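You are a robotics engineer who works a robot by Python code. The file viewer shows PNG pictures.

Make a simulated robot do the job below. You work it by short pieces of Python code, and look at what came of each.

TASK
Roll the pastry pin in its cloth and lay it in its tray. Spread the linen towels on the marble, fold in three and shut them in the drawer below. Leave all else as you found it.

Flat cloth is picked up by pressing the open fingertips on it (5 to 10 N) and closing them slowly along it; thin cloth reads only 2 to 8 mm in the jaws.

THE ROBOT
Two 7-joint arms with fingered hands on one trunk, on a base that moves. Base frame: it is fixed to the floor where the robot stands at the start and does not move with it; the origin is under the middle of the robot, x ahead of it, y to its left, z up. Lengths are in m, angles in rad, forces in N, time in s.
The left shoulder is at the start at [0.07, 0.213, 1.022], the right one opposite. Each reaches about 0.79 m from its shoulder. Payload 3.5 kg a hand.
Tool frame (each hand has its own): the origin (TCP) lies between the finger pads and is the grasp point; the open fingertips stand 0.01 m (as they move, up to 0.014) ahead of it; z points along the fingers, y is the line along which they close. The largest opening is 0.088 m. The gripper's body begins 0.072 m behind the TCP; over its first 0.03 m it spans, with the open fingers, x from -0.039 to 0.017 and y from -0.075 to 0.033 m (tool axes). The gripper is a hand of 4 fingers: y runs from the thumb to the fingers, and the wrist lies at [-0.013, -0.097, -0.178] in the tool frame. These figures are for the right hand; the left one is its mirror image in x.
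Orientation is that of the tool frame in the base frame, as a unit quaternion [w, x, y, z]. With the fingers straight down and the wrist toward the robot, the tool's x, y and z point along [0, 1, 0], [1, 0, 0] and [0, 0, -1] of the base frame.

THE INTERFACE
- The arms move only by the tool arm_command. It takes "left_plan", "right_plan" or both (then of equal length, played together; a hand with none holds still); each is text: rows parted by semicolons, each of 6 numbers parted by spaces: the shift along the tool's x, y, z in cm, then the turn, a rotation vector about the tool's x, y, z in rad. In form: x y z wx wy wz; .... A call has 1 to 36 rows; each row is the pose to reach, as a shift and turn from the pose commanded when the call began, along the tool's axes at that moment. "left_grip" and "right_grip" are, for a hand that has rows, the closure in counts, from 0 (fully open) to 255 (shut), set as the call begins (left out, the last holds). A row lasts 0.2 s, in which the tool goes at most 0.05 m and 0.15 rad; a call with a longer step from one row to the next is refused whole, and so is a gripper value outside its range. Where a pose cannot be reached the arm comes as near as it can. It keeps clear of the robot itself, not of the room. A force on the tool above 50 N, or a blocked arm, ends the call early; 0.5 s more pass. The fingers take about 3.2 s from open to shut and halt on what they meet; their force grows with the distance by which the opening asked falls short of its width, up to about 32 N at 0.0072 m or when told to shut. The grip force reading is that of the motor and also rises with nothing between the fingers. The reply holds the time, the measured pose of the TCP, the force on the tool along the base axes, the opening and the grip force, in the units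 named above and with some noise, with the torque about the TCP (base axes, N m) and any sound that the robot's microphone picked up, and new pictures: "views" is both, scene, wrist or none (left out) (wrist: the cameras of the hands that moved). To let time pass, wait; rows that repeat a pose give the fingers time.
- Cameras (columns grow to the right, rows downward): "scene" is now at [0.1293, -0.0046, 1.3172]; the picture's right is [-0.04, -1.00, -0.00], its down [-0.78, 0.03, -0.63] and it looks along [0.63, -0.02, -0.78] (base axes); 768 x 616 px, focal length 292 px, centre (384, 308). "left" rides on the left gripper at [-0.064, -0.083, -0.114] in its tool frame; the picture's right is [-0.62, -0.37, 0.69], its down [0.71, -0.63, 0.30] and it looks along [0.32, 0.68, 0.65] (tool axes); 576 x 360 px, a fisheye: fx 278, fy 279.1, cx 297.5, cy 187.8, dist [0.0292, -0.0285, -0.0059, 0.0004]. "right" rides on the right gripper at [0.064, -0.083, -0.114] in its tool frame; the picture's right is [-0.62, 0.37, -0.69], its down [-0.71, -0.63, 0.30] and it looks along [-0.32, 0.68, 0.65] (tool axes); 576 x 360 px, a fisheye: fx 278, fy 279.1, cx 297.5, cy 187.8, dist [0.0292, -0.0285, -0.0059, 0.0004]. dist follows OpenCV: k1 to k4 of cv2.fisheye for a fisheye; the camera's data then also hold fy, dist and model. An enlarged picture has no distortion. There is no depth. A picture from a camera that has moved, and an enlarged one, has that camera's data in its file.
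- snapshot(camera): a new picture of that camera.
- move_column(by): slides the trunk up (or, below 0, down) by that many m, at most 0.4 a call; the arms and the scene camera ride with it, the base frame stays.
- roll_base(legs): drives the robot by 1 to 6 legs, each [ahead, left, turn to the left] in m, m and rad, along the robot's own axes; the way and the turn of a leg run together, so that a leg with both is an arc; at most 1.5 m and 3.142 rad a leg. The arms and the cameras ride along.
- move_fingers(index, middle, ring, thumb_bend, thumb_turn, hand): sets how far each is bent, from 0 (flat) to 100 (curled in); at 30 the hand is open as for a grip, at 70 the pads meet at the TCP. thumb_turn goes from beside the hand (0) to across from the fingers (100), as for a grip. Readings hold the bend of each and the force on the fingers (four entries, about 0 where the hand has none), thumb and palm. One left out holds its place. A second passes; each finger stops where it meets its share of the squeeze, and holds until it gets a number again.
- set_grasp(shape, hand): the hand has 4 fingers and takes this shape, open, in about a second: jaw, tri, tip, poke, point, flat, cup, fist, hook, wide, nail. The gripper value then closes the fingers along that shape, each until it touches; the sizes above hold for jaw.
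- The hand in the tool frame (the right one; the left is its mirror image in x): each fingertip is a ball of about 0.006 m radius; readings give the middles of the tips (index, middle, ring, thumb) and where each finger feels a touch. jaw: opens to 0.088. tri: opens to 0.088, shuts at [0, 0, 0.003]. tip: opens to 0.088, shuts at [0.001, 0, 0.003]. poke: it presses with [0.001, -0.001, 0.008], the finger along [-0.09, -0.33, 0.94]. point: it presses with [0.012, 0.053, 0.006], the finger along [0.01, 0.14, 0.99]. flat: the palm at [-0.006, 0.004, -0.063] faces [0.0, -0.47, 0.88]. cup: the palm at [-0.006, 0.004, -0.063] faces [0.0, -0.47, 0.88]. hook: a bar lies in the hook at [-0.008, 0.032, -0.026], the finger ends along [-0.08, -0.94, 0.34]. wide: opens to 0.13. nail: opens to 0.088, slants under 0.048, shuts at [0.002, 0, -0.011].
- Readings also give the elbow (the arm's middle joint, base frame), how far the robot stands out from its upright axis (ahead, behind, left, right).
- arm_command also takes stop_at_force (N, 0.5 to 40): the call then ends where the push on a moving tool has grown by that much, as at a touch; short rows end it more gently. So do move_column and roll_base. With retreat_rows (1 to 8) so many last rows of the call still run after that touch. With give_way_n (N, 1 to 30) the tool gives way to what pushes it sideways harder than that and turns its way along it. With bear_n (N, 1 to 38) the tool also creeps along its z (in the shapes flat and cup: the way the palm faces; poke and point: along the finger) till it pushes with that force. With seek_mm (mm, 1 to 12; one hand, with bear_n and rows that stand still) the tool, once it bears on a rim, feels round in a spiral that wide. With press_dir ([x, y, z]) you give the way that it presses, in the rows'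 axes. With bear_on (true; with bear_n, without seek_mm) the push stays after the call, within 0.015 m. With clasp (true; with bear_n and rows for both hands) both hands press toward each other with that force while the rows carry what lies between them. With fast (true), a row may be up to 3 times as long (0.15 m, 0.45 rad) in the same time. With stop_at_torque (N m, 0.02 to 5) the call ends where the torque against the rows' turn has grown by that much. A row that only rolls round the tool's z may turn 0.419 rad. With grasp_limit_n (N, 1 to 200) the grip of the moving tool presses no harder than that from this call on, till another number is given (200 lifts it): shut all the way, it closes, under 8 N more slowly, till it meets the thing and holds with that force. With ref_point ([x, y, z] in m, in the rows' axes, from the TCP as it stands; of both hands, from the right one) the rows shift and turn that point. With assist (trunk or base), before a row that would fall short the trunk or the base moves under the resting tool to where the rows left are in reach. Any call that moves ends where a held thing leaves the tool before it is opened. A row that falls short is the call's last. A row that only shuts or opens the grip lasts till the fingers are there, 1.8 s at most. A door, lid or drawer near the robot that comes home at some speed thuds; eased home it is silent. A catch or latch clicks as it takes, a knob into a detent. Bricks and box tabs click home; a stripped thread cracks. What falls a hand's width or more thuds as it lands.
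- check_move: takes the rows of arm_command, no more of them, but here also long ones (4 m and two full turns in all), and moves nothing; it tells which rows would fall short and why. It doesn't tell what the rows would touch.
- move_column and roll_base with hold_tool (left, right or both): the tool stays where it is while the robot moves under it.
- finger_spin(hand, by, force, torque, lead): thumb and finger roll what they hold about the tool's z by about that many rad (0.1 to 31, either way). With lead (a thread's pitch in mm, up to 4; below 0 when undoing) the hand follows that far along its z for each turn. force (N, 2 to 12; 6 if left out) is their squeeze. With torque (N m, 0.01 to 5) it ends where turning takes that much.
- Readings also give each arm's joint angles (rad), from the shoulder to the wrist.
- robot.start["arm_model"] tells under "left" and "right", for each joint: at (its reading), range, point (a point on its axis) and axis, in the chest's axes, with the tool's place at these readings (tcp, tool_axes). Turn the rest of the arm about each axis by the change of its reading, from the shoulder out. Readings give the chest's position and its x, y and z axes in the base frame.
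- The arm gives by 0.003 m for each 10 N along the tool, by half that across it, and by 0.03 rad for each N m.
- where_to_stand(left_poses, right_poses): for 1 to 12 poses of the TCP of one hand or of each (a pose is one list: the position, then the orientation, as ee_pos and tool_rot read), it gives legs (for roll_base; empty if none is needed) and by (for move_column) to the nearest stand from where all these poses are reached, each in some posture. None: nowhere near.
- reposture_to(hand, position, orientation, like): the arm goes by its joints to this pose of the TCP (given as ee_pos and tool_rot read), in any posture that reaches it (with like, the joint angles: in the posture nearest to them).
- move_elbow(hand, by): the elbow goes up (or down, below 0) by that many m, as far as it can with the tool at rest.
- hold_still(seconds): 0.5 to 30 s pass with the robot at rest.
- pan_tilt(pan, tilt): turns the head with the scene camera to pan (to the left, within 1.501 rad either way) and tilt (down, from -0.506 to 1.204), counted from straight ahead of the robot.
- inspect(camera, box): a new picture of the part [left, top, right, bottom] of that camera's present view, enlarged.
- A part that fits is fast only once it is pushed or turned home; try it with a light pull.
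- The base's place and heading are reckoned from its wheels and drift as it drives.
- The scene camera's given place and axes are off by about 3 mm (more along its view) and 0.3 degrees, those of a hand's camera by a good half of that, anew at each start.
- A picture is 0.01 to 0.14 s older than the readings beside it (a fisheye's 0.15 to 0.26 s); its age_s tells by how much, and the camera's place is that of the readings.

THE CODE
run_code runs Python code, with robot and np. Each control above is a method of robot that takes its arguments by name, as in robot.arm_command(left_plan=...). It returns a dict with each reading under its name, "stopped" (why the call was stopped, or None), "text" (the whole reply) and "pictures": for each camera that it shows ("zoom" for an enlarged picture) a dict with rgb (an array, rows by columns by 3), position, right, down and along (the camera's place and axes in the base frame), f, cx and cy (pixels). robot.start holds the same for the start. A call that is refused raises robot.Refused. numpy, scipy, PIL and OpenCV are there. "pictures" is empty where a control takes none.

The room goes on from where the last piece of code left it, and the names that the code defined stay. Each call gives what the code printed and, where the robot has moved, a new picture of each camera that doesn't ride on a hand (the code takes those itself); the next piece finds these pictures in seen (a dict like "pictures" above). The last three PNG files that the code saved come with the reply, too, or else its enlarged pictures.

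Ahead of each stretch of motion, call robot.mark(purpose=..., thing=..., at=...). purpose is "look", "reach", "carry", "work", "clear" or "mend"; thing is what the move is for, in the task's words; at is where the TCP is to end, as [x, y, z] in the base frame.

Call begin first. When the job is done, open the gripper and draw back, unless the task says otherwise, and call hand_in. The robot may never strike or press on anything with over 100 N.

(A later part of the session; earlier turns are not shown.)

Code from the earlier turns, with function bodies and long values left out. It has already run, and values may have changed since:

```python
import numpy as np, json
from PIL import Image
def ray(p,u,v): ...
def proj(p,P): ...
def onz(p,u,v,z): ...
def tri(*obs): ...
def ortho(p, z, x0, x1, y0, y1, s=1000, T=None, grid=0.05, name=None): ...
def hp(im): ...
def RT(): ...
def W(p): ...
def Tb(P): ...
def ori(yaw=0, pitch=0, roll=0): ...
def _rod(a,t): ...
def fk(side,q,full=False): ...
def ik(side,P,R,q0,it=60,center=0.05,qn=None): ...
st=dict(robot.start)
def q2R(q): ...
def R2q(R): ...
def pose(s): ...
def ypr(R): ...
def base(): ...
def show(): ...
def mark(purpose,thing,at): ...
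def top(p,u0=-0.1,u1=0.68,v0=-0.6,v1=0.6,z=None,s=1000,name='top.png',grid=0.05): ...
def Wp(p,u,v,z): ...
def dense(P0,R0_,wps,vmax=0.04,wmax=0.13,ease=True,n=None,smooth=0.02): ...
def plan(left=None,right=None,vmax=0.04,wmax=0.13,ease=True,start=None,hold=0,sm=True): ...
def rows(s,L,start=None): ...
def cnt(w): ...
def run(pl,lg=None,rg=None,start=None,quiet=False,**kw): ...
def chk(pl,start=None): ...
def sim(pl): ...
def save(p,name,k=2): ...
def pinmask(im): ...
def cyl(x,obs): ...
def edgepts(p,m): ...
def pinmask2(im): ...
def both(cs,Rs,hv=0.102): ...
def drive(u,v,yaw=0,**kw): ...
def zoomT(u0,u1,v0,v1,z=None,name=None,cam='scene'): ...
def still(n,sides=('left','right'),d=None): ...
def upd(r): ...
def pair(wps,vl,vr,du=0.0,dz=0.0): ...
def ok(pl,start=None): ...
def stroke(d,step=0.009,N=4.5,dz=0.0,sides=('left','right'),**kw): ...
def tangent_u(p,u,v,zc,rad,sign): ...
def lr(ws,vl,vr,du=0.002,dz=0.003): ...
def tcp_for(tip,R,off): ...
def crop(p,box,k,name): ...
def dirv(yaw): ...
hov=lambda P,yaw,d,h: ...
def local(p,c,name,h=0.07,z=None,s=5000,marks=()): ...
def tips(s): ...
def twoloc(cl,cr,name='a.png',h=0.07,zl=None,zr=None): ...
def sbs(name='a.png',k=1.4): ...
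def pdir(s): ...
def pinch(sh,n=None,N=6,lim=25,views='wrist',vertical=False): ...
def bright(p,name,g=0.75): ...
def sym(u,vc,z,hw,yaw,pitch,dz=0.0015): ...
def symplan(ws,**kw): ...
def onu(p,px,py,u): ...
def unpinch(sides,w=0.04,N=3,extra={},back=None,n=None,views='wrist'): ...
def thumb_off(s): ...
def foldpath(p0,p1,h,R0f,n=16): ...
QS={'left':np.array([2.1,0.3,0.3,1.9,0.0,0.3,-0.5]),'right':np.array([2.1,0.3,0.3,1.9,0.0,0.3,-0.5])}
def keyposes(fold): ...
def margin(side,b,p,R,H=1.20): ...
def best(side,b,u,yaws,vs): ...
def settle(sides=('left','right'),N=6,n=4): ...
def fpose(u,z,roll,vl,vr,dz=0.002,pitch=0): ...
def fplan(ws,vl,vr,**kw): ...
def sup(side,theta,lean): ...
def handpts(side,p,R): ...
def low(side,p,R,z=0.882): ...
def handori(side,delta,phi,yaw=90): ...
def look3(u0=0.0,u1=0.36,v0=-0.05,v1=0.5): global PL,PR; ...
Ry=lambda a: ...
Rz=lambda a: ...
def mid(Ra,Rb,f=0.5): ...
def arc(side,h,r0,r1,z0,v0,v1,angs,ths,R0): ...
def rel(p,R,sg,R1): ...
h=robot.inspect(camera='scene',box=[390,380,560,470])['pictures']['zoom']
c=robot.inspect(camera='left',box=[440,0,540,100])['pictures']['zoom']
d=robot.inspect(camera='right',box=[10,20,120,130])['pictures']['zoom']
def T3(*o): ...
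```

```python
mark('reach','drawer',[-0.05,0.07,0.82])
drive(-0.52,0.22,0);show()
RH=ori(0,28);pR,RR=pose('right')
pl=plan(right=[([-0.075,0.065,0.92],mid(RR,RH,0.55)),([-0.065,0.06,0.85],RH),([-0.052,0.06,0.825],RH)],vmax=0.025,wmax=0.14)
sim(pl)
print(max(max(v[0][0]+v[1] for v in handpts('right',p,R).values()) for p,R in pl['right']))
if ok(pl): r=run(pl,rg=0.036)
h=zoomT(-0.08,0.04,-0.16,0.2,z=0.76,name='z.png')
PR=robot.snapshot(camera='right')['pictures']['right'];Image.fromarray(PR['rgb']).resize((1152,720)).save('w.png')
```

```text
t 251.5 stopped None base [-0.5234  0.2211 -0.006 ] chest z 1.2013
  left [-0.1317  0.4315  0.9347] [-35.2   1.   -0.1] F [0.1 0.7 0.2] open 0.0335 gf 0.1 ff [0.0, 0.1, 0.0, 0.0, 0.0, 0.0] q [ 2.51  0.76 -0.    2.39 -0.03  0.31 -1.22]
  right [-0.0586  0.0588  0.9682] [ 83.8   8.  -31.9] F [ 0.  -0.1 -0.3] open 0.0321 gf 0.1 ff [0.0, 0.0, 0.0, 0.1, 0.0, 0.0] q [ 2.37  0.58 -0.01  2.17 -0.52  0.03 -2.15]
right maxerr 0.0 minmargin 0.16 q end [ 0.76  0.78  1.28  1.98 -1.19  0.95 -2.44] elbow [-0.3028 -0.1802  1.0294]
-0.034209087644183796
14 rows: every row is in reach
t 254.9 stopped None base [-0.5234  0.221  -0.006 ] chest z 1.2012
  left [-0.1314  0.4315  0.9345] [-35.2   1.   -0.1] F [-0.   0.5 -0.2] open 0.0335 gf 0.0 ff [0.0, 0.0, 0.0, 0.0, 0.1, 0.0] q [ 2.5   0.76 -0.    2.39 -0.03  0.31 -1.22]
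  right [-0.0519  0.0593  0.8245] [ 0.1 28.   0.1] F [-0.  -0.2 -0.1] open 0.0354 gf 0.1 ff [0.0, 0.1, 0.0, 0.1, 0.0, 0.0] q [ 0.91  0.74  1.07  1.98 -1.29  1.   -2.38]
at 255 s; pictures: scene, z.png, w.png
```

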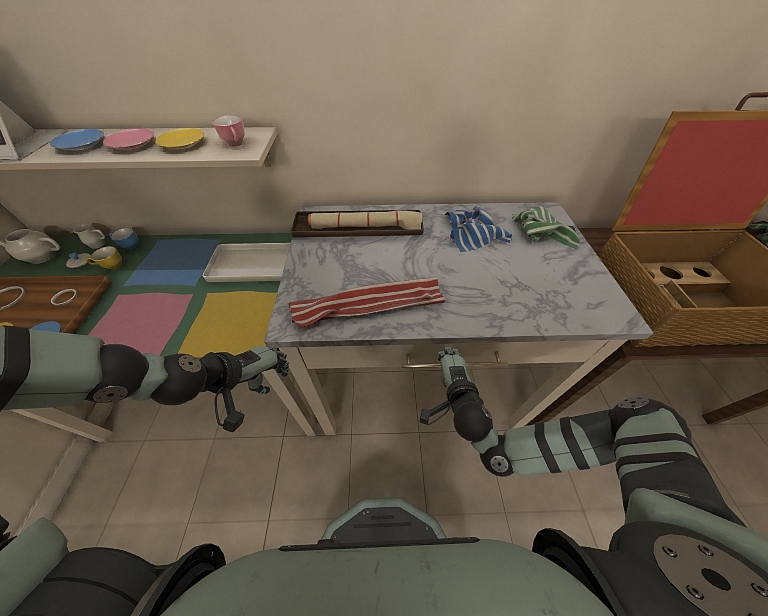

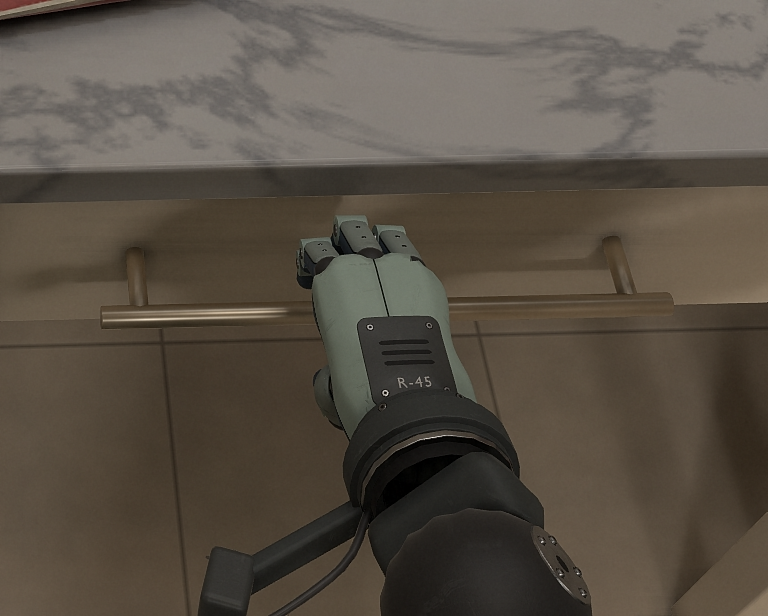

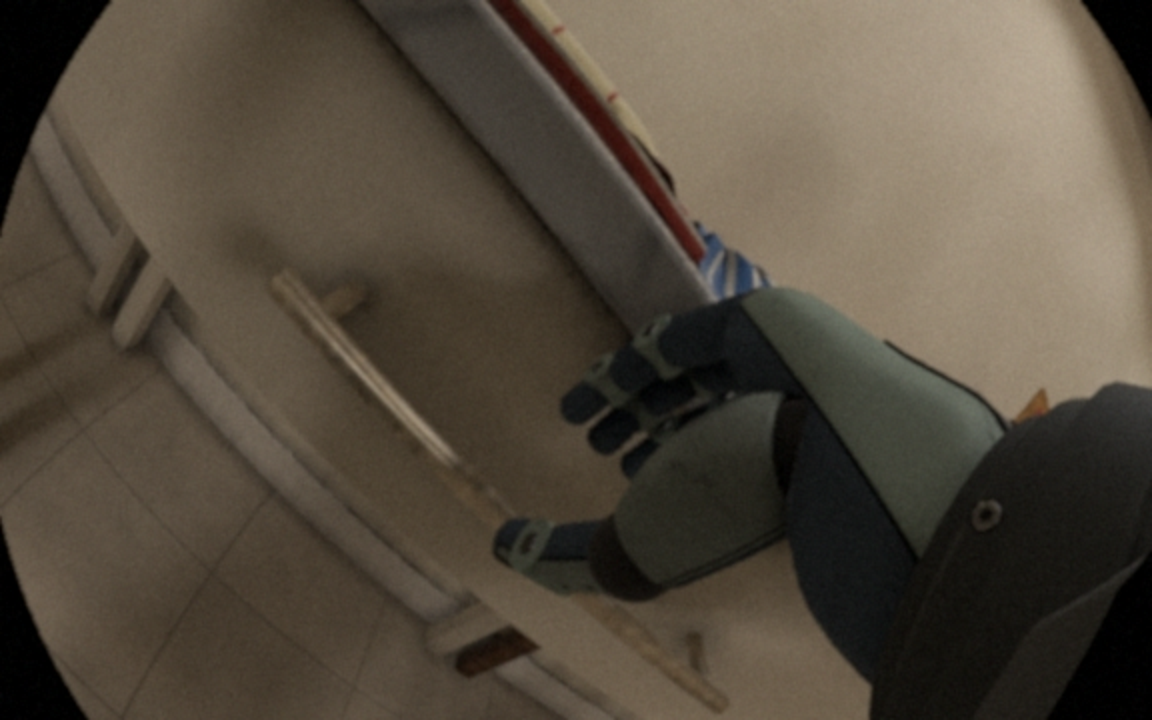

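```python
print('L',T3((h,101,318),(PR,140,140)))
print('R',T3((h,673,303),(PR,361,351.5)))
print('postL root',T3((h,135,253),(PR,179,148.5)))
print('postR root',T3((h,611,242),(PR,347,320)))
PL=robot.snapshot(camera='left')['pictures']['left'];Image.fromarray(PL['rgb']).resize((1152,720)).save('w.png')
print([Wp(h,x,y,0.879).round(3) for x,y in((5,170),(380,160),(760,151))])
```

```text
L (array([-0.026 ,  0.1553,  0.7862]), [0.001, 0.001])
R (array([-0.0128, -0.1399,  0.7675]), [0.0059, 0.0059])
postL root (array([0.0123, 0.1353, 0.7823]), [0.0016, 0.0016])
postR root (array([ 0.0222, -0.1173,  0.7682]), [0.005, 0.005])
[array([0.004, 0.201, 0.879]), array([0.003, 0.027, 0.879]), array([ 0.001, -0.152,  0.879])]
at 255 s; pictures: w.png
```

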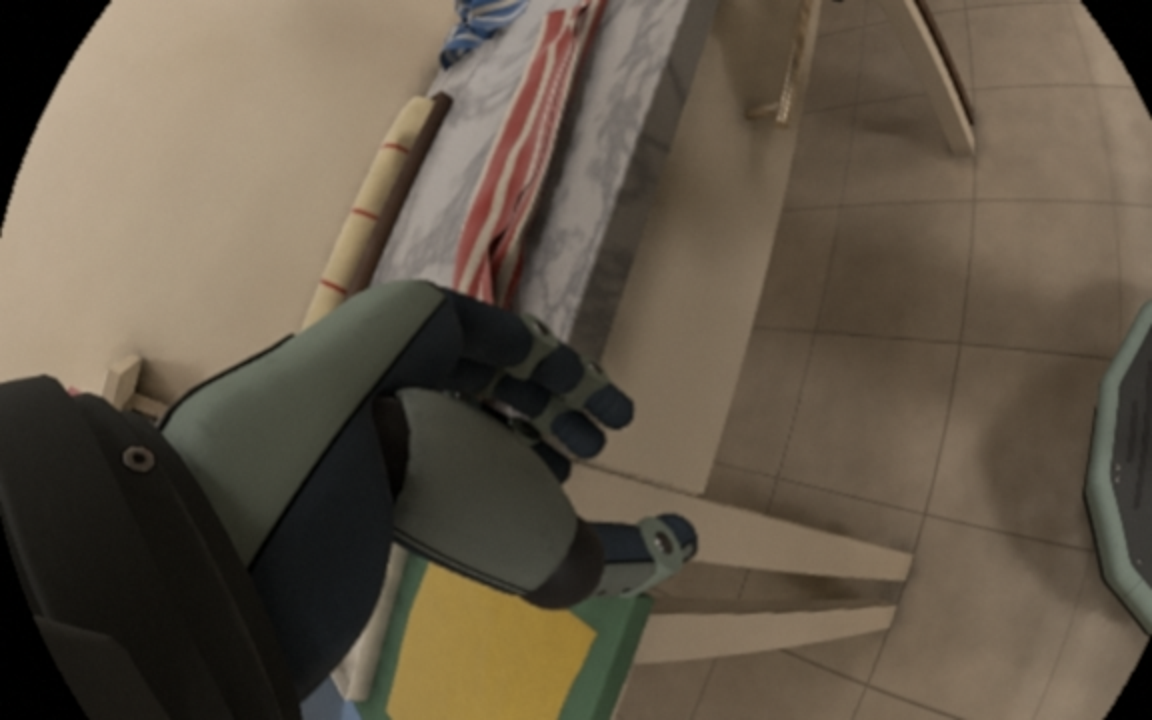

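```python
print('L3',T3((h,101,318),(PR,140,140),(PL,392.5,61)),T3((PR,140,140),(PL,392.5,61)),T3((h,101,318),(PL,392.5,61)))
print('root',T3((h,135,253),(PR,179,148.5),(PL,375.5,56.5)),T3((PR,179,148.5),(PL,375.5,56.5)))
for u in(-0.035,-0.03,-0.025,-0.02,-0.015):
    print(u,'wrist',[onu(PR,x/2,y/2,u).round(3)[1:] for x,y in((281,280),(370,378),(450,460),(722,703))],'scene',[onu(h,x,y,u).round(3)[1:] for x,y in((101,318),(673,303))],'left',onu(PL,392.5,61,u).round(3)[1:])
```

```text
L3 (array([-0.0252,  0.1567,  0.7775]), [0.0047, 0.0064, 0.0102]) (array([-0.0295,  0.1592,  0.779 ]), [0.008, 0.008]) (array([-0.02  ,  0.1514,  0.7635]), [0.0057, 0.0057])
root (array([0.0122, 0.1361, 0.7748]), [0.0052, 0.0063, 0.0103]) (array([0.0058, 0.1396, 0.7773]), [0.0077, 0.0077])
-0.035 wrist [array([0.154, 0.792]), array([0.114, 0.792]), array([0.078, 0.791]), array([-0.095,  0.787])] scene [array([0.156, 0.804]), array([-0.126,  0.799])] left [0.163 0.774]
-0.03 wrist [array([0.155, 0.789]), array([0.114, 0.788]), array([0.077, 0.788]), array([-0.103,  0.784])] scene [array([0.155, 0.795]), array([-0.131,  0.79 ])] left [0.157 0.768]
-0.025 wrist [array([0.156, 0.785]), array([0.113, 0.785]), array([0.075, 0.785]), array([-0.111,  0.781])] scene [array([0.154, 0.785]), array([-0.136,  0.78 ])] left [0.15  0.761]
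-0.02 wrist [array([0.157, 0.782]), array([0.113, 0.782]), array([0.073, 0.781]), array([-0.118,  0.777])] scene [array([0.153, 0.776]), array([-0.141,  0.77 ])] left [0.144 0.754]
-0.015 wrist [array([0.158, 0.779]), array([0.113, 0.779]), array([0.072, 0.778]), array([-0.126,  0.774])] scene [array([0.153, 0.766]), array([-0.145,  0.761])] left [0.137 0.748]
at 255 s; pictures: none, as the robot has not moved
```

```python
G=np.array([-0.0205,0.058,0.778])
for yw,pit,du in((0,28,0.15),(0,18,0.19),(0,10,0.22)):
    pl=plan(right=[(G,RH),(G+[-du,0,0],ori(yw,pit))],vmax=0.03);sim(pl);ok(pl)
mark('reach','drawer',G)
pl=plan(right=[(G+[-0.012,0,0.022],RH),(G,RH)],vmax=0.012)
r=run(pl,rg=0.033,stop_at_force=6)
PR=robot.snapshot(camera='right')['pictures']['right'];Image.fromarray(PR['rgb']).resize((1152,720)).save('w.png')
```

```text
right maxerr 0.0 minmargin 0.14 q end [-0.03  0.73  1.79  2.07 -1.27  0.5  -2.86] elbow [-0.4544 -0.1692  0.9637]
9 rows: every row is in reach
right maxerr 0.0 minmargin 0.01 q end [-0.12  0.75  1.84  2.22 -1.28  0.65 -2.99] elbow [-0.4749 -0.1735  0.9679]
10 rows: every row is in reach
right maxerr 0.0333 minmargin 0.0 q end [-0.16  0.75  1.84  2.31 -1.35  0.77 -3.  ] elbow [-0.483  -0.1733  0.9686]
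11 rows: right hand would fall short: row 10, 11 (row 10: joint 5, 7 at its end (1 is at the shoulder); short by 0.011 m and 0.017 rad; another posture of the arm reaches the last pose; with assist the robot looks for a place from which the rows are in reach)
t 257.5 stopped None base [-0.5233  0.2211 -0.006 ] chest z 1.2012
  left [-0.1313  0.4316  0.9345] [-35.2   1.   -0.1] F [-0.2  0.5 -0.1] open 0.0335 gf 0.0 ff [0.1, 0.1, 0.1, 0.0, 0.0, 0.0] q [ 2.51  0.76 -0.    2.39 -0.03  0.31 -1.22]
  right [-0.02    0.0589  0.7787] [ 0.2 28.   0.1] F [-0.1  0.1  0.2] open 0.0337 gf 0.1 ff [0.0, 0.1, 0.0, 0.0, 0.1, 0.0] q [ 0.9   0.7   1.1   1.74 -1.    0.94 -2.05]
at 257 s; pictures: scene, w.png
```

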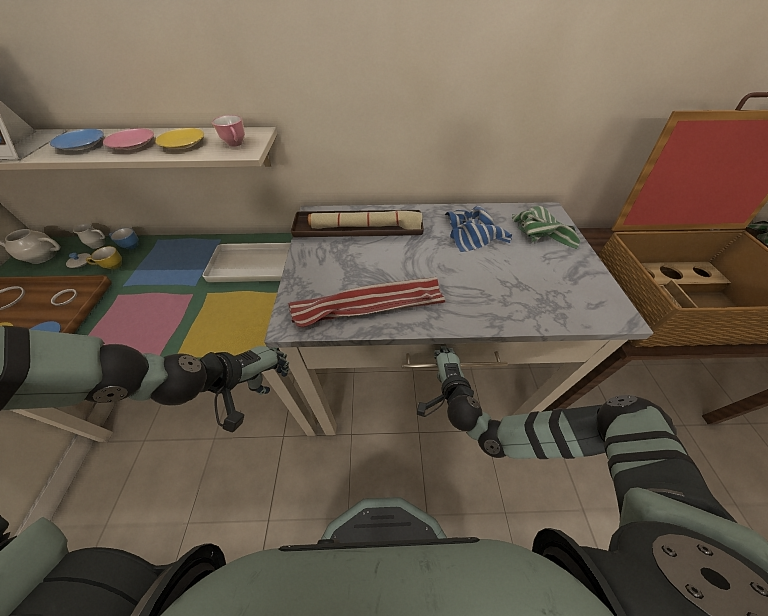

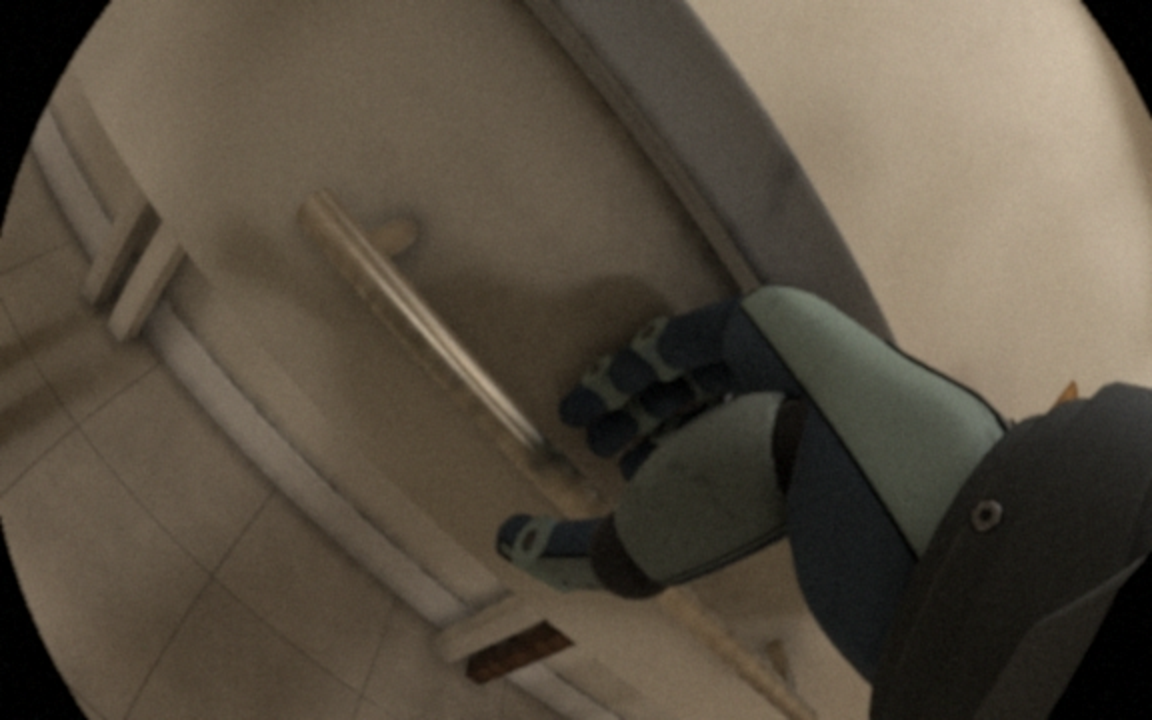

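```python
for u in(-0.035,-0.03,-0.025,-0.02,-0.015):
    print(u,'wrist',[onu(PR,x/2,y/2,u).round(3)[1:] for x,y in((312,203),(440,365),(545,468),(790,700))])
print(tips('right'))
```

```text
-0.035 wrist [array([0.153, 0.786]), array([0.107, 0.783]), array([0.072, 0.784]), array([-0.066,  0.783])]
-0.03 wrist [array([0.155, 0.784]), array([0.107, 0.78 ]), array([0.07 , 0.781]), array([-0.074,  0.781])]
-0.025 wrist [array([0.156, 0.781]), array([0.106, 0.778]), array([0.067, 0.779]), array([-0.083,  0.778])]
-0.02 wrist [array([0.157, 0.779]), array([0.105, 0.775]), array([0.065, 0.776]), array([-0.091,  0.776])]
-0.015 wrist [array([0.159, 0.776]), array([0.104, 0.773]), array([0.063, 0.774]), array([-0.1  ,  0.773])]
[[ 0.0016  0.0645  0.7866]
 [ 0.0016  0.0505  0.7868]
 [ 0.0004  0.0359  0.7892]
 [-0.0385  0.0584  0.7654]]
at 257 s; pictures: none, as the robot has not moved
```

```python
p,R=pose('right');d=R[:,2]*0.004
pl={'right':[(p+d*min(1,(i+1)/2),R) for i in range(7)]}
r=run(pl,rg=0.0,grasp_limit_n=28)
mark('work','drawer',[-0.17,0.058,0.776])
p,R=pose('right')
r=run({'right':[(p+[-0.005*(i+1),0,0],R) for i in range(4)]},stop_at_force=25,views='wrist')
print(r['text'][-600:])
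PR=robot.snapshot(camera='right')['pictures']['right'];Image.fromarray(PR['rgb']).resize((1152,720)).save('w.png')
```

```text
t 259.3 stopped None base [-0.5233  0.2211 -0.006 ] chest z 1.2012
  left [-0.1302  0.4314  0.934 ] [-35.2   1.   -0.1] F [-0.3  0.3 -0.1] open 0.0335 gf 0.0 ff [0.1, 0.0, 0.0, 0.0, 0.0, 0.0] q [ 2.51  0.76 -0.    2.4  -0.03  0.31 -1.22]
  right [-0.0166  0.0579  0.7716] [ 0.2 27.9 -0.1] F [ 4.7  0.7 -0.1] open 0.0044 gf 28.9 ff [14.9, 6.0, 3.3, 0.0, 23.9, 0.0] q [ 0.89  0.69  1.1   1.71 -0.98  0.93 -2.03]
  off right [ 0.0015 -0.0011 -0.0036]
t 260.6 stopped None base [-0.5236  0.2211 -0.006 ] chest z 1.2017
  left [-0.132   0.4312  0.9347] [-35.2   1.   -0.1] F [0.1 0.2 0. ] open 0.0335 gf 0.2 ff [0.0, 0.1, 0.0, 0.1, 0.0, 0.0] q [ 2.51  0.77 -0.01  2.4  -0.03  0.32 -1.22]
  right [-0.0397  0.0577  0.7708] [ 0.1 27.6 -0.3] F [ 3.   0.5 -1.1] open 0.0019 gf 28.3 ff [14.9, 6.0, 3.0, 0.0, 24.5, 0.2] q [ 0.85  0.69  1.07  1.75 -1.11  0.93 -2.15]
  off right [-0.0031 -0.0001 -0.0008]
0061, 0.0008]]
right_touch: [[0.0048, 0.0064, -0.0021], [-0.009, 0.005, 0.0005], [-0.0231, 0.006, -0.0021], [0.0015, -0.0041, -0.0021]]
right_joint angles: [0.853, 0.688, 1.073, 1.754, -1.11, 0.934, -2.147]
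right_elbow: [0.158, -0.3561, 1.0311]
right joints allow a turn about the tool's z of: [0.349, -3.316]
trunk travel left (down, up): [-0.765, 0.075]
robot x, y, heading: [0.0235, 0.0776, -0.271]
stands out: [0.51, 0.26, 0.5, 0.46]
chest position: [0.026, 0.0751, 1.2017]
chest axes: [[0.9646, -0.2639, -0.0032], [0.2639, 0.9646, -0.0002], [0.0031, -0.0007, 1.0]]
head pan, tilt: [-0.037, 0.89]
at 261 s; pictures: scene, w.png
```

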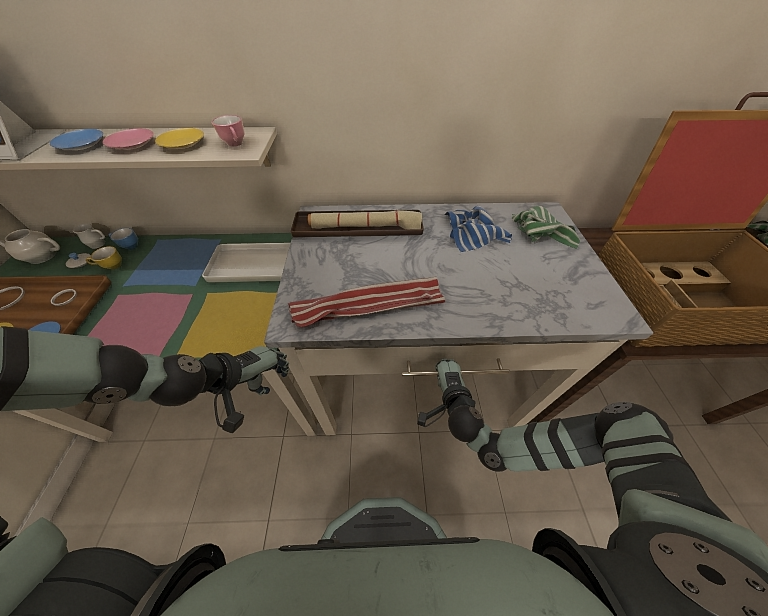

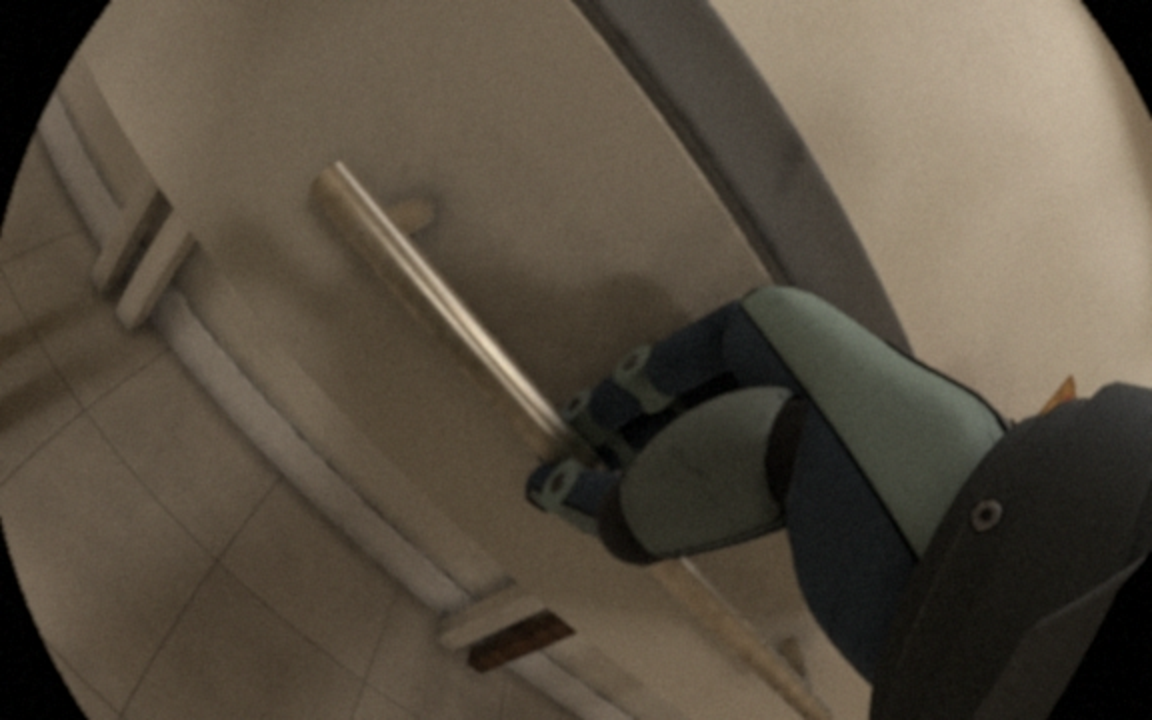

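```python
p,R=pose('right')
pl=plan(right=[([-0.175,p[1],p[2]],R)],vmax=0.02)
if ok(pl): r=run(pl,give_way_n=10)
S=robot.snapshot(camera='scene')['pictures']['scene']
h=zoomT(-0.2,0.04,-0.42,0.42,z=0.78,name='z.png')
```

```text
9 rows: every row is in reach
t 262.8 stopped None base [-0.5234  0.221  -0.006 ] chest z 1.2015
  left [-0.1309  0.4309  0.9342] [-35.2   0.9  -0.1] F [-0.   0.4  0. ] open 0.0335 gf 0.0 ff [0.0, 0.0, 0.0, 0.1, 0.0, 0.1] q [ 2.5   0.76 -0.    2.39 -0.03  0.31 -1.22]
  right [-0.1721  0.0572  0.7699] [ 0.1 27.7 -0.4] F [ 4.1 -1.7 -3.4] open 0.0019 gf 28.3 ff [15.3, 6.2, 2.9, 0.0, 24.5, 0.1] q [ 0.21  0.74  1.45  2.02 -1.48  0.57 -2.81]
  off right [ 0.0029 -0.0005 -0.0009]
at 263 s; pictures: scene, z.png
```

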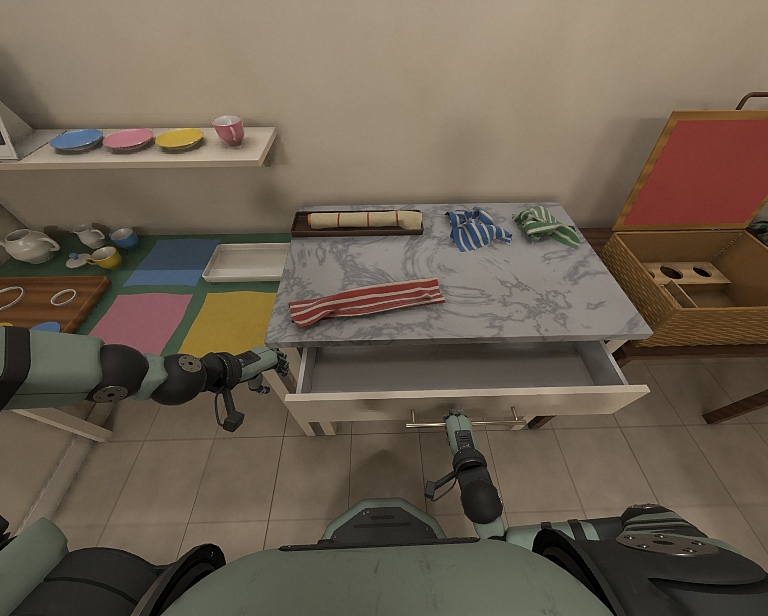

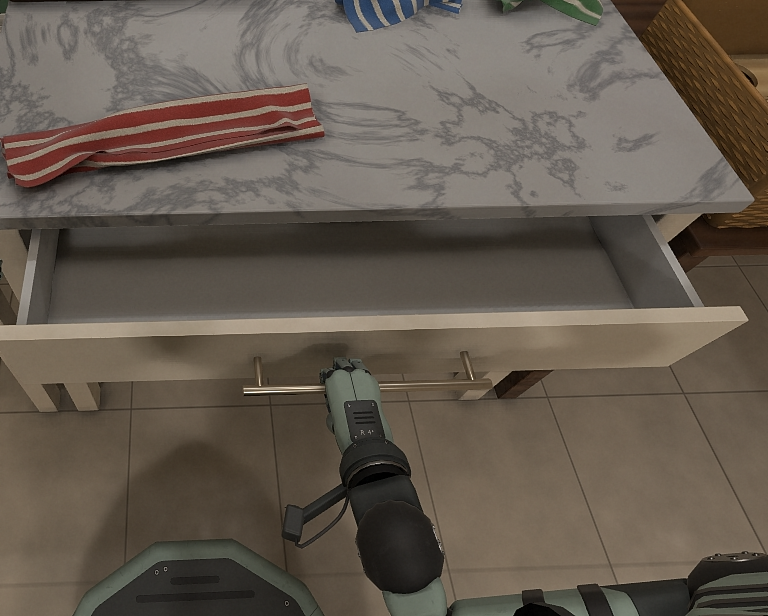

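```python
h1=robot.inspect(camera='scene',box=[555,330,665,420])['pictures']['zoom'];h2=robot.inspect(camera='scene',box=[270,330,350,420])['pictures']['zoom']
Image.fromarray(np.hstack([h2['rgb'],h1['rgb']])).save('a.png')
for z in(0.845,0.83,0.815,0.80):
    print('top',z,[Wp(h,x,y,z).round(3)[:2] for x,y in((40,230),(27,323),(643,216),(693,307))],'panel',[Wp(h,x,y,z).round(3)[:2] for x,y in((741,307),(747,320))])
for z in(0.74,0.73,0.72,0.71,0.70):
    print('floor',z,[Wp(h,x,y,z).round(3)[:2] for x,y in((59,230),(48,322),(590,222),(634,308))])
PL=robot.snapshot(camera='left')['pictures']['left'];Image.fromarray(PL['rgb']).resize((1152,720)).save('w.png')
```

```text
top 0.845 [array([0.007, 0.399]), array([-0.114,  0.398]), array([-0.002, -0.366]), array([-0.124, -0.362])] panel [array([-0.126, -0.417]), array([-0.142, -0.414])]
top 0.83 [array([0.016, 0.403]), array([-0.108,  0.402]), array([ 0.007, -0.379]), array([-0.118, -0.375])] panel [array([-0.12 , -0.431]), array([-0.136, -0.429])]
top 0.815 [array([0.025, 0.407]), array([-0.101,  0.406]), array([ 0.016, -0.393]), array([-0.112, -0.388])] panel [array([-0.114, -0.446]), array([-0.13 , -0.443])]
top 0.8 [array([0.035, 0.411]), array([-0.095,  0.411]), array([ 0.025, -0.406]), array([-0.106, -0.402])] panel [array([-0.108, -0.46 ]), array([-0.125, -0.458])]
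floor 0.74 [array([0.07, 0.4 ]), array([-0.069,  0.4  ]), array([ 0.054, -0.377]), array([-0.079, -0.376])]
floor 0.73 [array([0.076, 0.403]), array([-0.065,  0.402]), array([ 0.06 , -0.385]), array([-0.075, -0.384])]
floor 0.72 [array([0.083, 0.405]), array([-0.061,  0.405]), array([ 0.066, -0.392]), array([-0.071, -0.391])]
floor 0.71 [array([0.089, 0.408]), array([-0.056,  0.407]), array([ 0.072, -0.4  ]), array([-0.067, -0.399])]
floor 0.7 [array([0.095, 0.41 ]), array([-0.052,  0.41 ]), array([ 0.078, -0.408]), array([-0.063, -0.407])]
at 263 s; pictures: a.png, w.png
```

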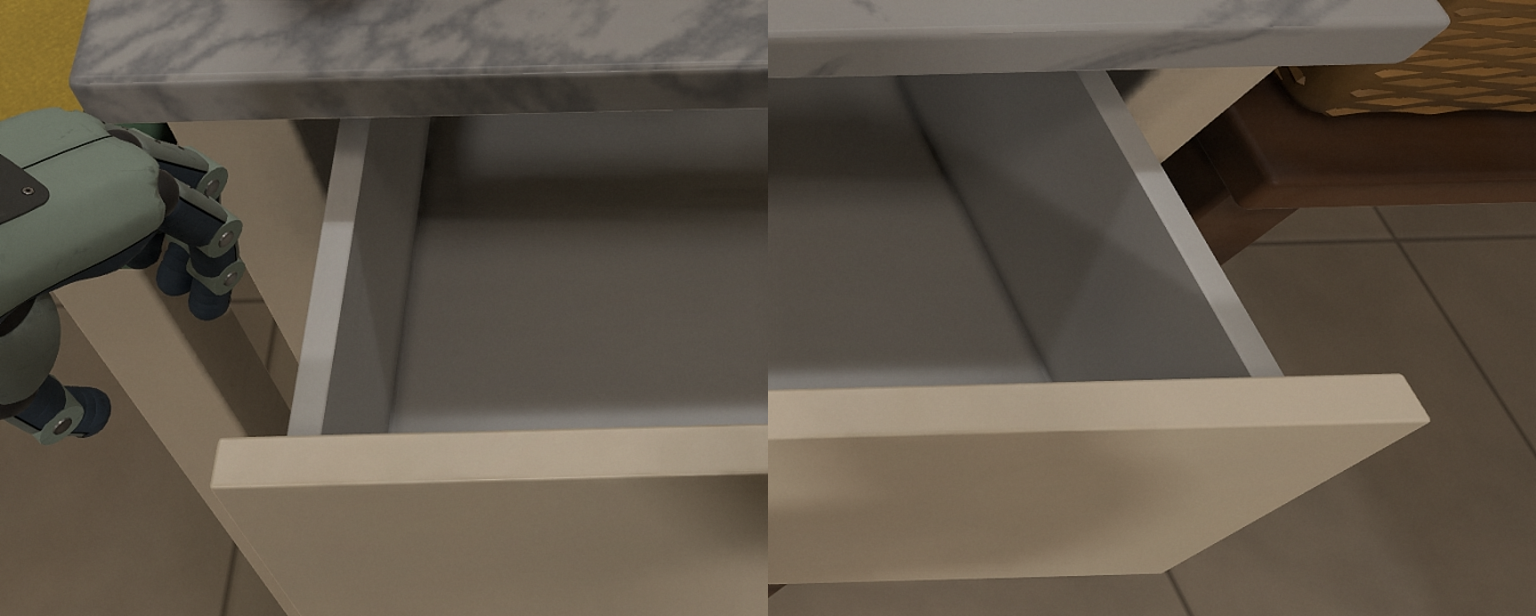

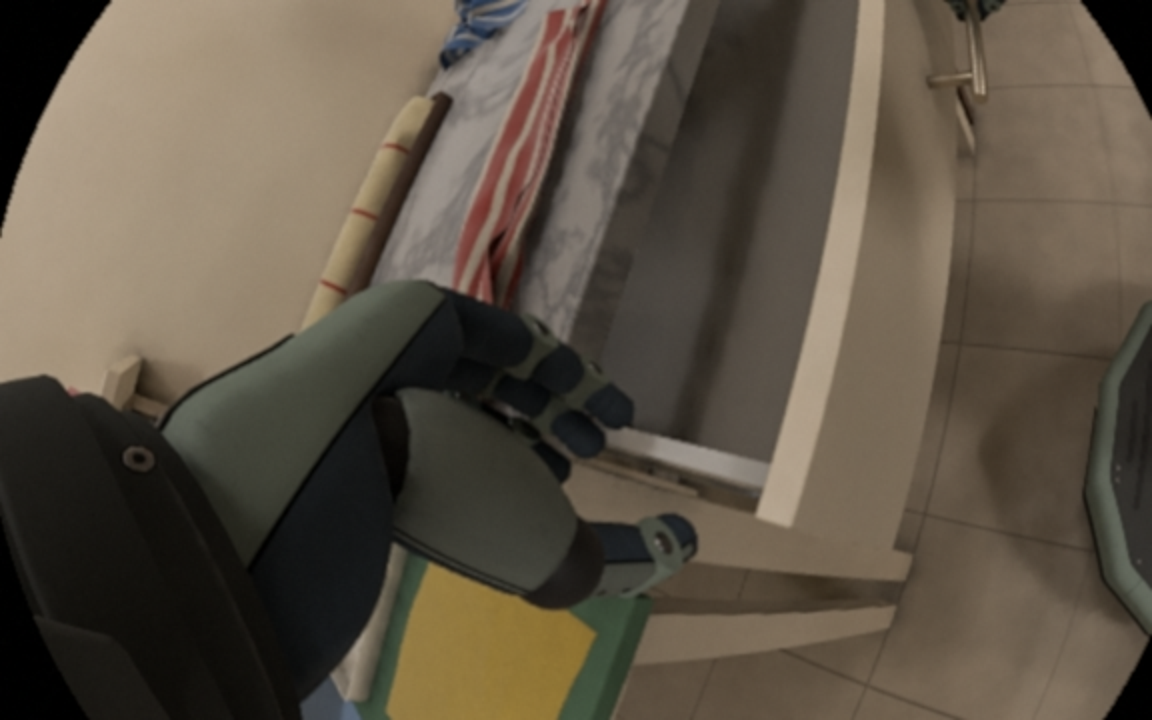

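```python
mark('work','drawer',[-0.297,0.057,0.77])
b=base();r=drive(b[0]-0.125,b[1],b[2],stop_at_force=15);show()
```

```text
t 265.8 stopped None base [-0.645   0.2204  0.003 ] chest z 1.2006
  left [-0.2572  0.4309  0.9343] [-35.1   1.   -0.1] F [-0.4  0.3 -0.4] open 0.0335 gf 0.0 ff [0.1, 0.0, 0.0, 0.0, 0.1, 0.0] q [ 2.51  0.76 -0.    2.39 -0.03  0.31 -1.22]
  right [-0.2982  0.0583  0.7701] [ 0.2 27.7 -0.4] F [ 3.2  1.1 -4.9] open 0.0019 gf 27.8 ff [14.9, 6.2, 2.8, 0.1, 25.2, 0.1] q [ 0.18  0.74  1.5   2.03 -1.45  0.56 -2.82]
at 266 s; pictures: scene
```

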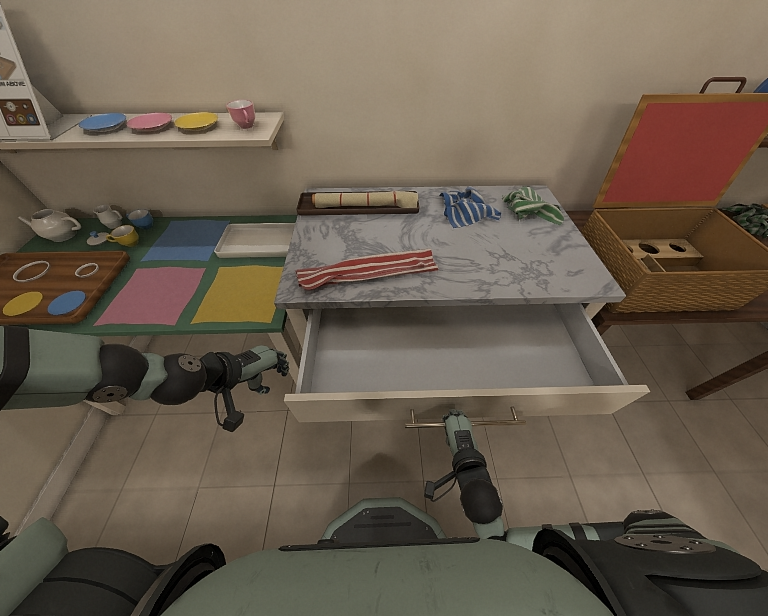

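```python
for bu in(-0.47,):
  for H in(1.2,1.15):
    print(H,[ (yw,round(float(margin('right',(bu,0.22,0),[0.153,0.078,0.893],ori(yw,1),H=H)[0]),2)) for yw in(95,90,85,80,70)],round(float(margin('left',(bu,0.22,0),[0.092,0.40,0.89],ori(-80,1),H=H)[0]),2))
    for ro in(0,15,22):
        print('  drawer',ro,round(float(margin('left',(bu,0.22,0),[-0.035,0.32,0.735],Ry(-ro)@ori(-90,1),H=H)[0]),2),round(float(margin('right',(bu,0.22,0),[-0.035,0.0,0.735],Ry(-ro)@ori(90,1),H=H)[0]),2))
```

```text
1.2 [(95, 0.36), (90, 0.53), (85, 0.66), (80, 0.68), (70, 0.69)] 0.81
  drawer 0 0.66 0.88
  drawer 15 0.67 0.82
  drawer 22 0.66 0.73
1.15 [(95, 0.56), (90, 0.67), (85, 0.68), (80, 0.7), (70, 0.71)] 0.83
  drawer 0 0.69 0.91
  drawer 15 0.7 0.8
  drawer 22 0.66 0.74
at 266 s; pictures: none, as the robot has not moved
```

```python
p,R=pose('right');pL,RL=pose('left')
mark('clear','drawer',p+[-0.004,0,0.09])
pl={'right':[(p+np.array([-0.0007*i,0,0.0005*i]),R) for i in range(1,6)]}
r=run(pl,rg=0.034,quiet=True);show()
RLs=ori(-80,1);RRs=ori(90,1)
p,R=pose('right')
pl=plan(right=[(p+[-0.002,0,0.09],R),([-0.26,0.06,0.93],ori(20,15)),([-0.14,0.07,0.96],ori(65,4)),([-0.025,0.078,0.945],RRs)],
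        left=[(pL+[0.01,0,0.005],RL),(pL+[0.03,-0.005,0.01],ori(-45,1)),([-0.15,0.41,0.95],ori(-68,1)),([-0.085,0.40,0.94],RLs)],vmax=0.035,wmax=0.14)
sim(pl);print(ok(pl))
```

```text
t 269.3 stopped None base [-0.6448  0.2203  0.003 ] chest z 1.2017
  left [-0.2573  0.4313  0.9343] [-35.1   1.   -0.1] F [-0.2  0.4  0. ] open 0.0335 gf 0.1 ff [0.1, 0.0, 0.0, 0.1, 0.0, 0.0] q [ 2.5   0.76 -0.    2.39 -0.03  0.31 -1.22]
  right [-0.3015  0.0583  0.7724] [ 0.2 27.7 -0.4] F [-0.3 -0.5  0.2] open 0.0337 gf 0.0 ff [0.0, 0.0, 0.0, 0.0, 0.0, 0.0] q [ 0.04  0.74  1.66  2.05 -1.35  0.51 -2.85]
left maxerr 0.0 minmargin 0.14 q end [ 1.98  0.48  0.41  1.31 -0.12 -0.75 -1.57] elbow [-0.3248  0.559   1.2846]
right maxerr 0.0862 minmargin 0.0 q end [ 1.67  0.23  0.81  0.6   0.43 -1.16 -2.06] elbow [-0.2876 -0.0409  1.2117]
17 rows: right hand would fall short: row 2, 3, 4, 5, 6 (row 2: joint 5, 7 at its end (1 is at the shoulder); short by 0.012 m and 0.0 rad; another posture of the arm reaches the last pose; with assist the robot looks for a place from which the rows are in reach)
False
at 269 s; pictures: scene
```

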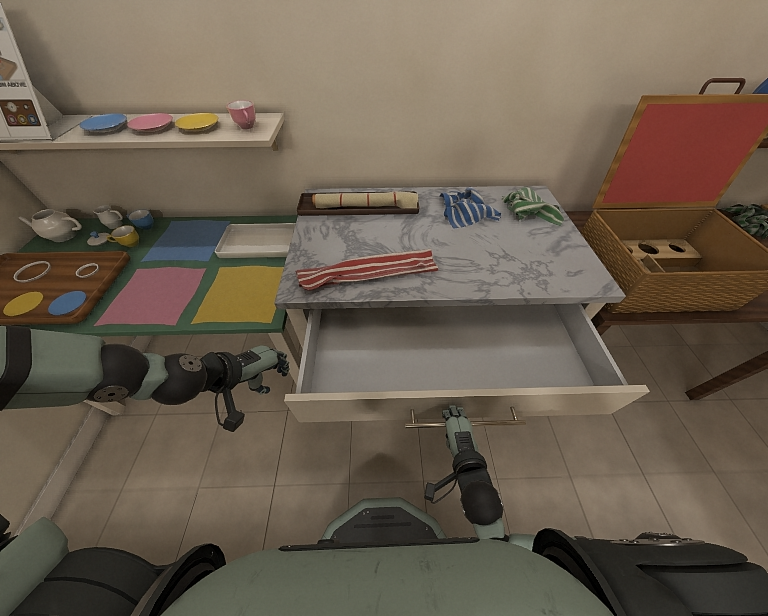

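```python
def front(p,R,zt=0.845):
    P=[(v[0],v[1]) for v in handpts('right',p,R).values()]+[(p+R@np.array(t),0.006) for t in st['right_fingertips']]+[(p+R@np.array([x,0.041,-0.035]),0.009) for x in(0.006,-0.025)]
    return max([c[0]+r for c,r in P if c[2]-r<zt]+[-1])
print('now',front(p,R))
for a,b,dv,du in((12,35,-0.03,-0.012),(16,45,-0.04,-0.014),(20,50,-0.06,-0.018)):
    wr=[(p+[du*0.35,dv*0.4,0.035],ori(a,27)),(p+[du,dv,0.09],ori(b,22)),([-0.27,0.03,0.92],ori(b+15,12)),([-0.14,0.065,0.96],ori(80,4)),([-0.025,0.078,0.945],RRs)]
    wl=[(pL+[0.003,0,0.002],RL),(pL+[0.01,0,0.005],RL),(pL+[0.03,-0.005,0.01],ori(-45,1)),([-0.15,0.41,0.95],ori(-68,1)),([-0.085,0.40,0.94],RLs)]
    pl=plan(right=wr,left=wl,vmax=0.035,wmax=0.14)
    print(a,b,max(front(*x) for x in pl['right']));sim(pl);ok(pl)
```

```text
now -0.272363576298287
12 35 -0.2718770925303671
left maxerr 0.0 minmargin 0.14 q end [ 1.99  0.47  0.4   1.31 -0.15 -0.75 -1.55] elbow [-0.3244  0.5576  1.2854]
right maxerr 0.0 minmargin 0.11 q end [ 1.67  0.24  0.8   0.61  0.41 -1.16 -2.04] elbow [-0.2878 -0.042   1.2124]
16 rows: every row is in reach
16 45 -0.27089004119145804
left maxerr 0.0 minmargin 0.14 q end [ 1.99  0.48  0.4   1.31 -0.14 -0.75 -1.56] elbow [-0.3245  0.5581  1.2851]
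right maxerr 0.0 minmargin 0.19 q end [ 1.67  0.24  0.8   0.61  0.41 -1.16 -2.04] elbow [-0.2879 -0.042   1.2124]
17 rows: every row is in reach
20 50 -0.27109949352623086
left maxerr 0.0 minmargin 0.14 q end [ 1.98  0.48  0.41  1.31 -0.13 -0.75 -1.56] elbow [-0.3247  0.5587  1.2848]
right maxerr 0.0 minmargin 0.21 q end [ 1.67  0.24  0.8   0.61  0.4  -1.16 -2.03] elbow [-0.2879 -0.0422  1.2125]
18 rows: every row is in reach
at 269 s; pictures: scene
```

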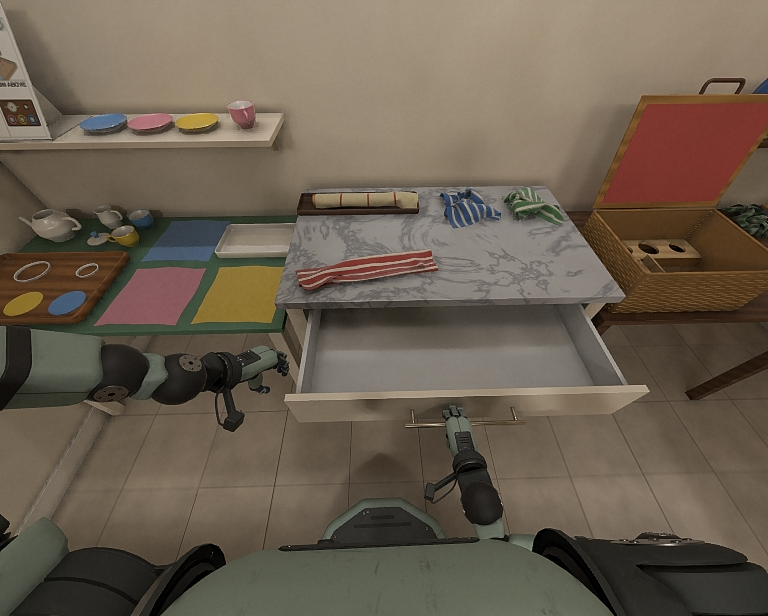

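```python
a,b,dv,du=14,40,-0.035,-0.014
wr=[(p+[du*0.35,dv*0.4,0.035],ori(a,27)),(p+[du,dv,0.09],ori(b,22)),([-0.27,0.03,0.92],ori(b+15,12)),([-0.14,0.065,0.96],ori(80,4)),([-0.027,0.078,0.935],RRs)]
wl=[(pL+[0.003,0,0.002],RL),(pL+[0.01,0,0.005],RL),(pL+[0.03,-0.005,0.01],ori(-45,1)),([-0.15,0.41,0.95],ori(-68,1)),([-0.087,0.40,0.932],RLs)]
pl=plan(right=wr,left=wl,vmax=0.035,wmax=0.13)
mark('reach','red linen towel',[0.153,0.078,0.935])
if ok(pl):
    r=run(pl,lg=0.04,rg=0.036)
    drive(-0.47,0.22,0);show()
look3(-0.05,0.3,-0.05,0.5)
```

```text
17 rows: every row is in reach
t 273.5 stopped None base [-0.6448  0.2203  0.003 ] chest z 1.2006
  left [-0.0873  0.4004  0.9323] [-79.9   1.    0. ] F [ 0.1  0.4 -0.1] open 0.0398 gf 0.1 ff [0.0, 0.1, 0.0, 0.1, 0.0, 0.0] q [ 2.01  0.45  0.31  1.34 -0.25 -0.71 -1.5 ]
  right [-0.0253  0.0781  0.9354] [90.   1.  -0.2] F [-0.1 -0.3 -0.2] open 0.0342 gf 0.0 ff [0.0, 0.0, 0.0, 0.1, 0.0, 0.0] q [ 1.6   0.14  0.94  0.39  0.82 -1.18 -2.42]
t 275.9 stopped None base [-0.4742  0.2155 -0.004 ] chest z 1.2004
  left [0.091  0.3975 0.9323] [-80.   1.   0.] F [-0.1  0.2  0.1] open 0.0398 gf 0.0 ff [0.1, 0.0, 0.0, 0.0, 0.0, 0.0] q [ 2.01  0.45  0.31  1.35 -0.25 -0.71 -1.5 ]
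  right [0.1523 0.0759 0.9357] [90.   1.1 -0.1] F [-0.2  0.   0.3] open 0.0342 gf 0.0 ff [0.0, 0.1, 0.1, 0.1, 0.1, 0.1] q [ 1.6   0.14  0.94  0.39  0.82 -1.18 -2.42]
at 276 s; pictures: scene, z.png, w.png
```

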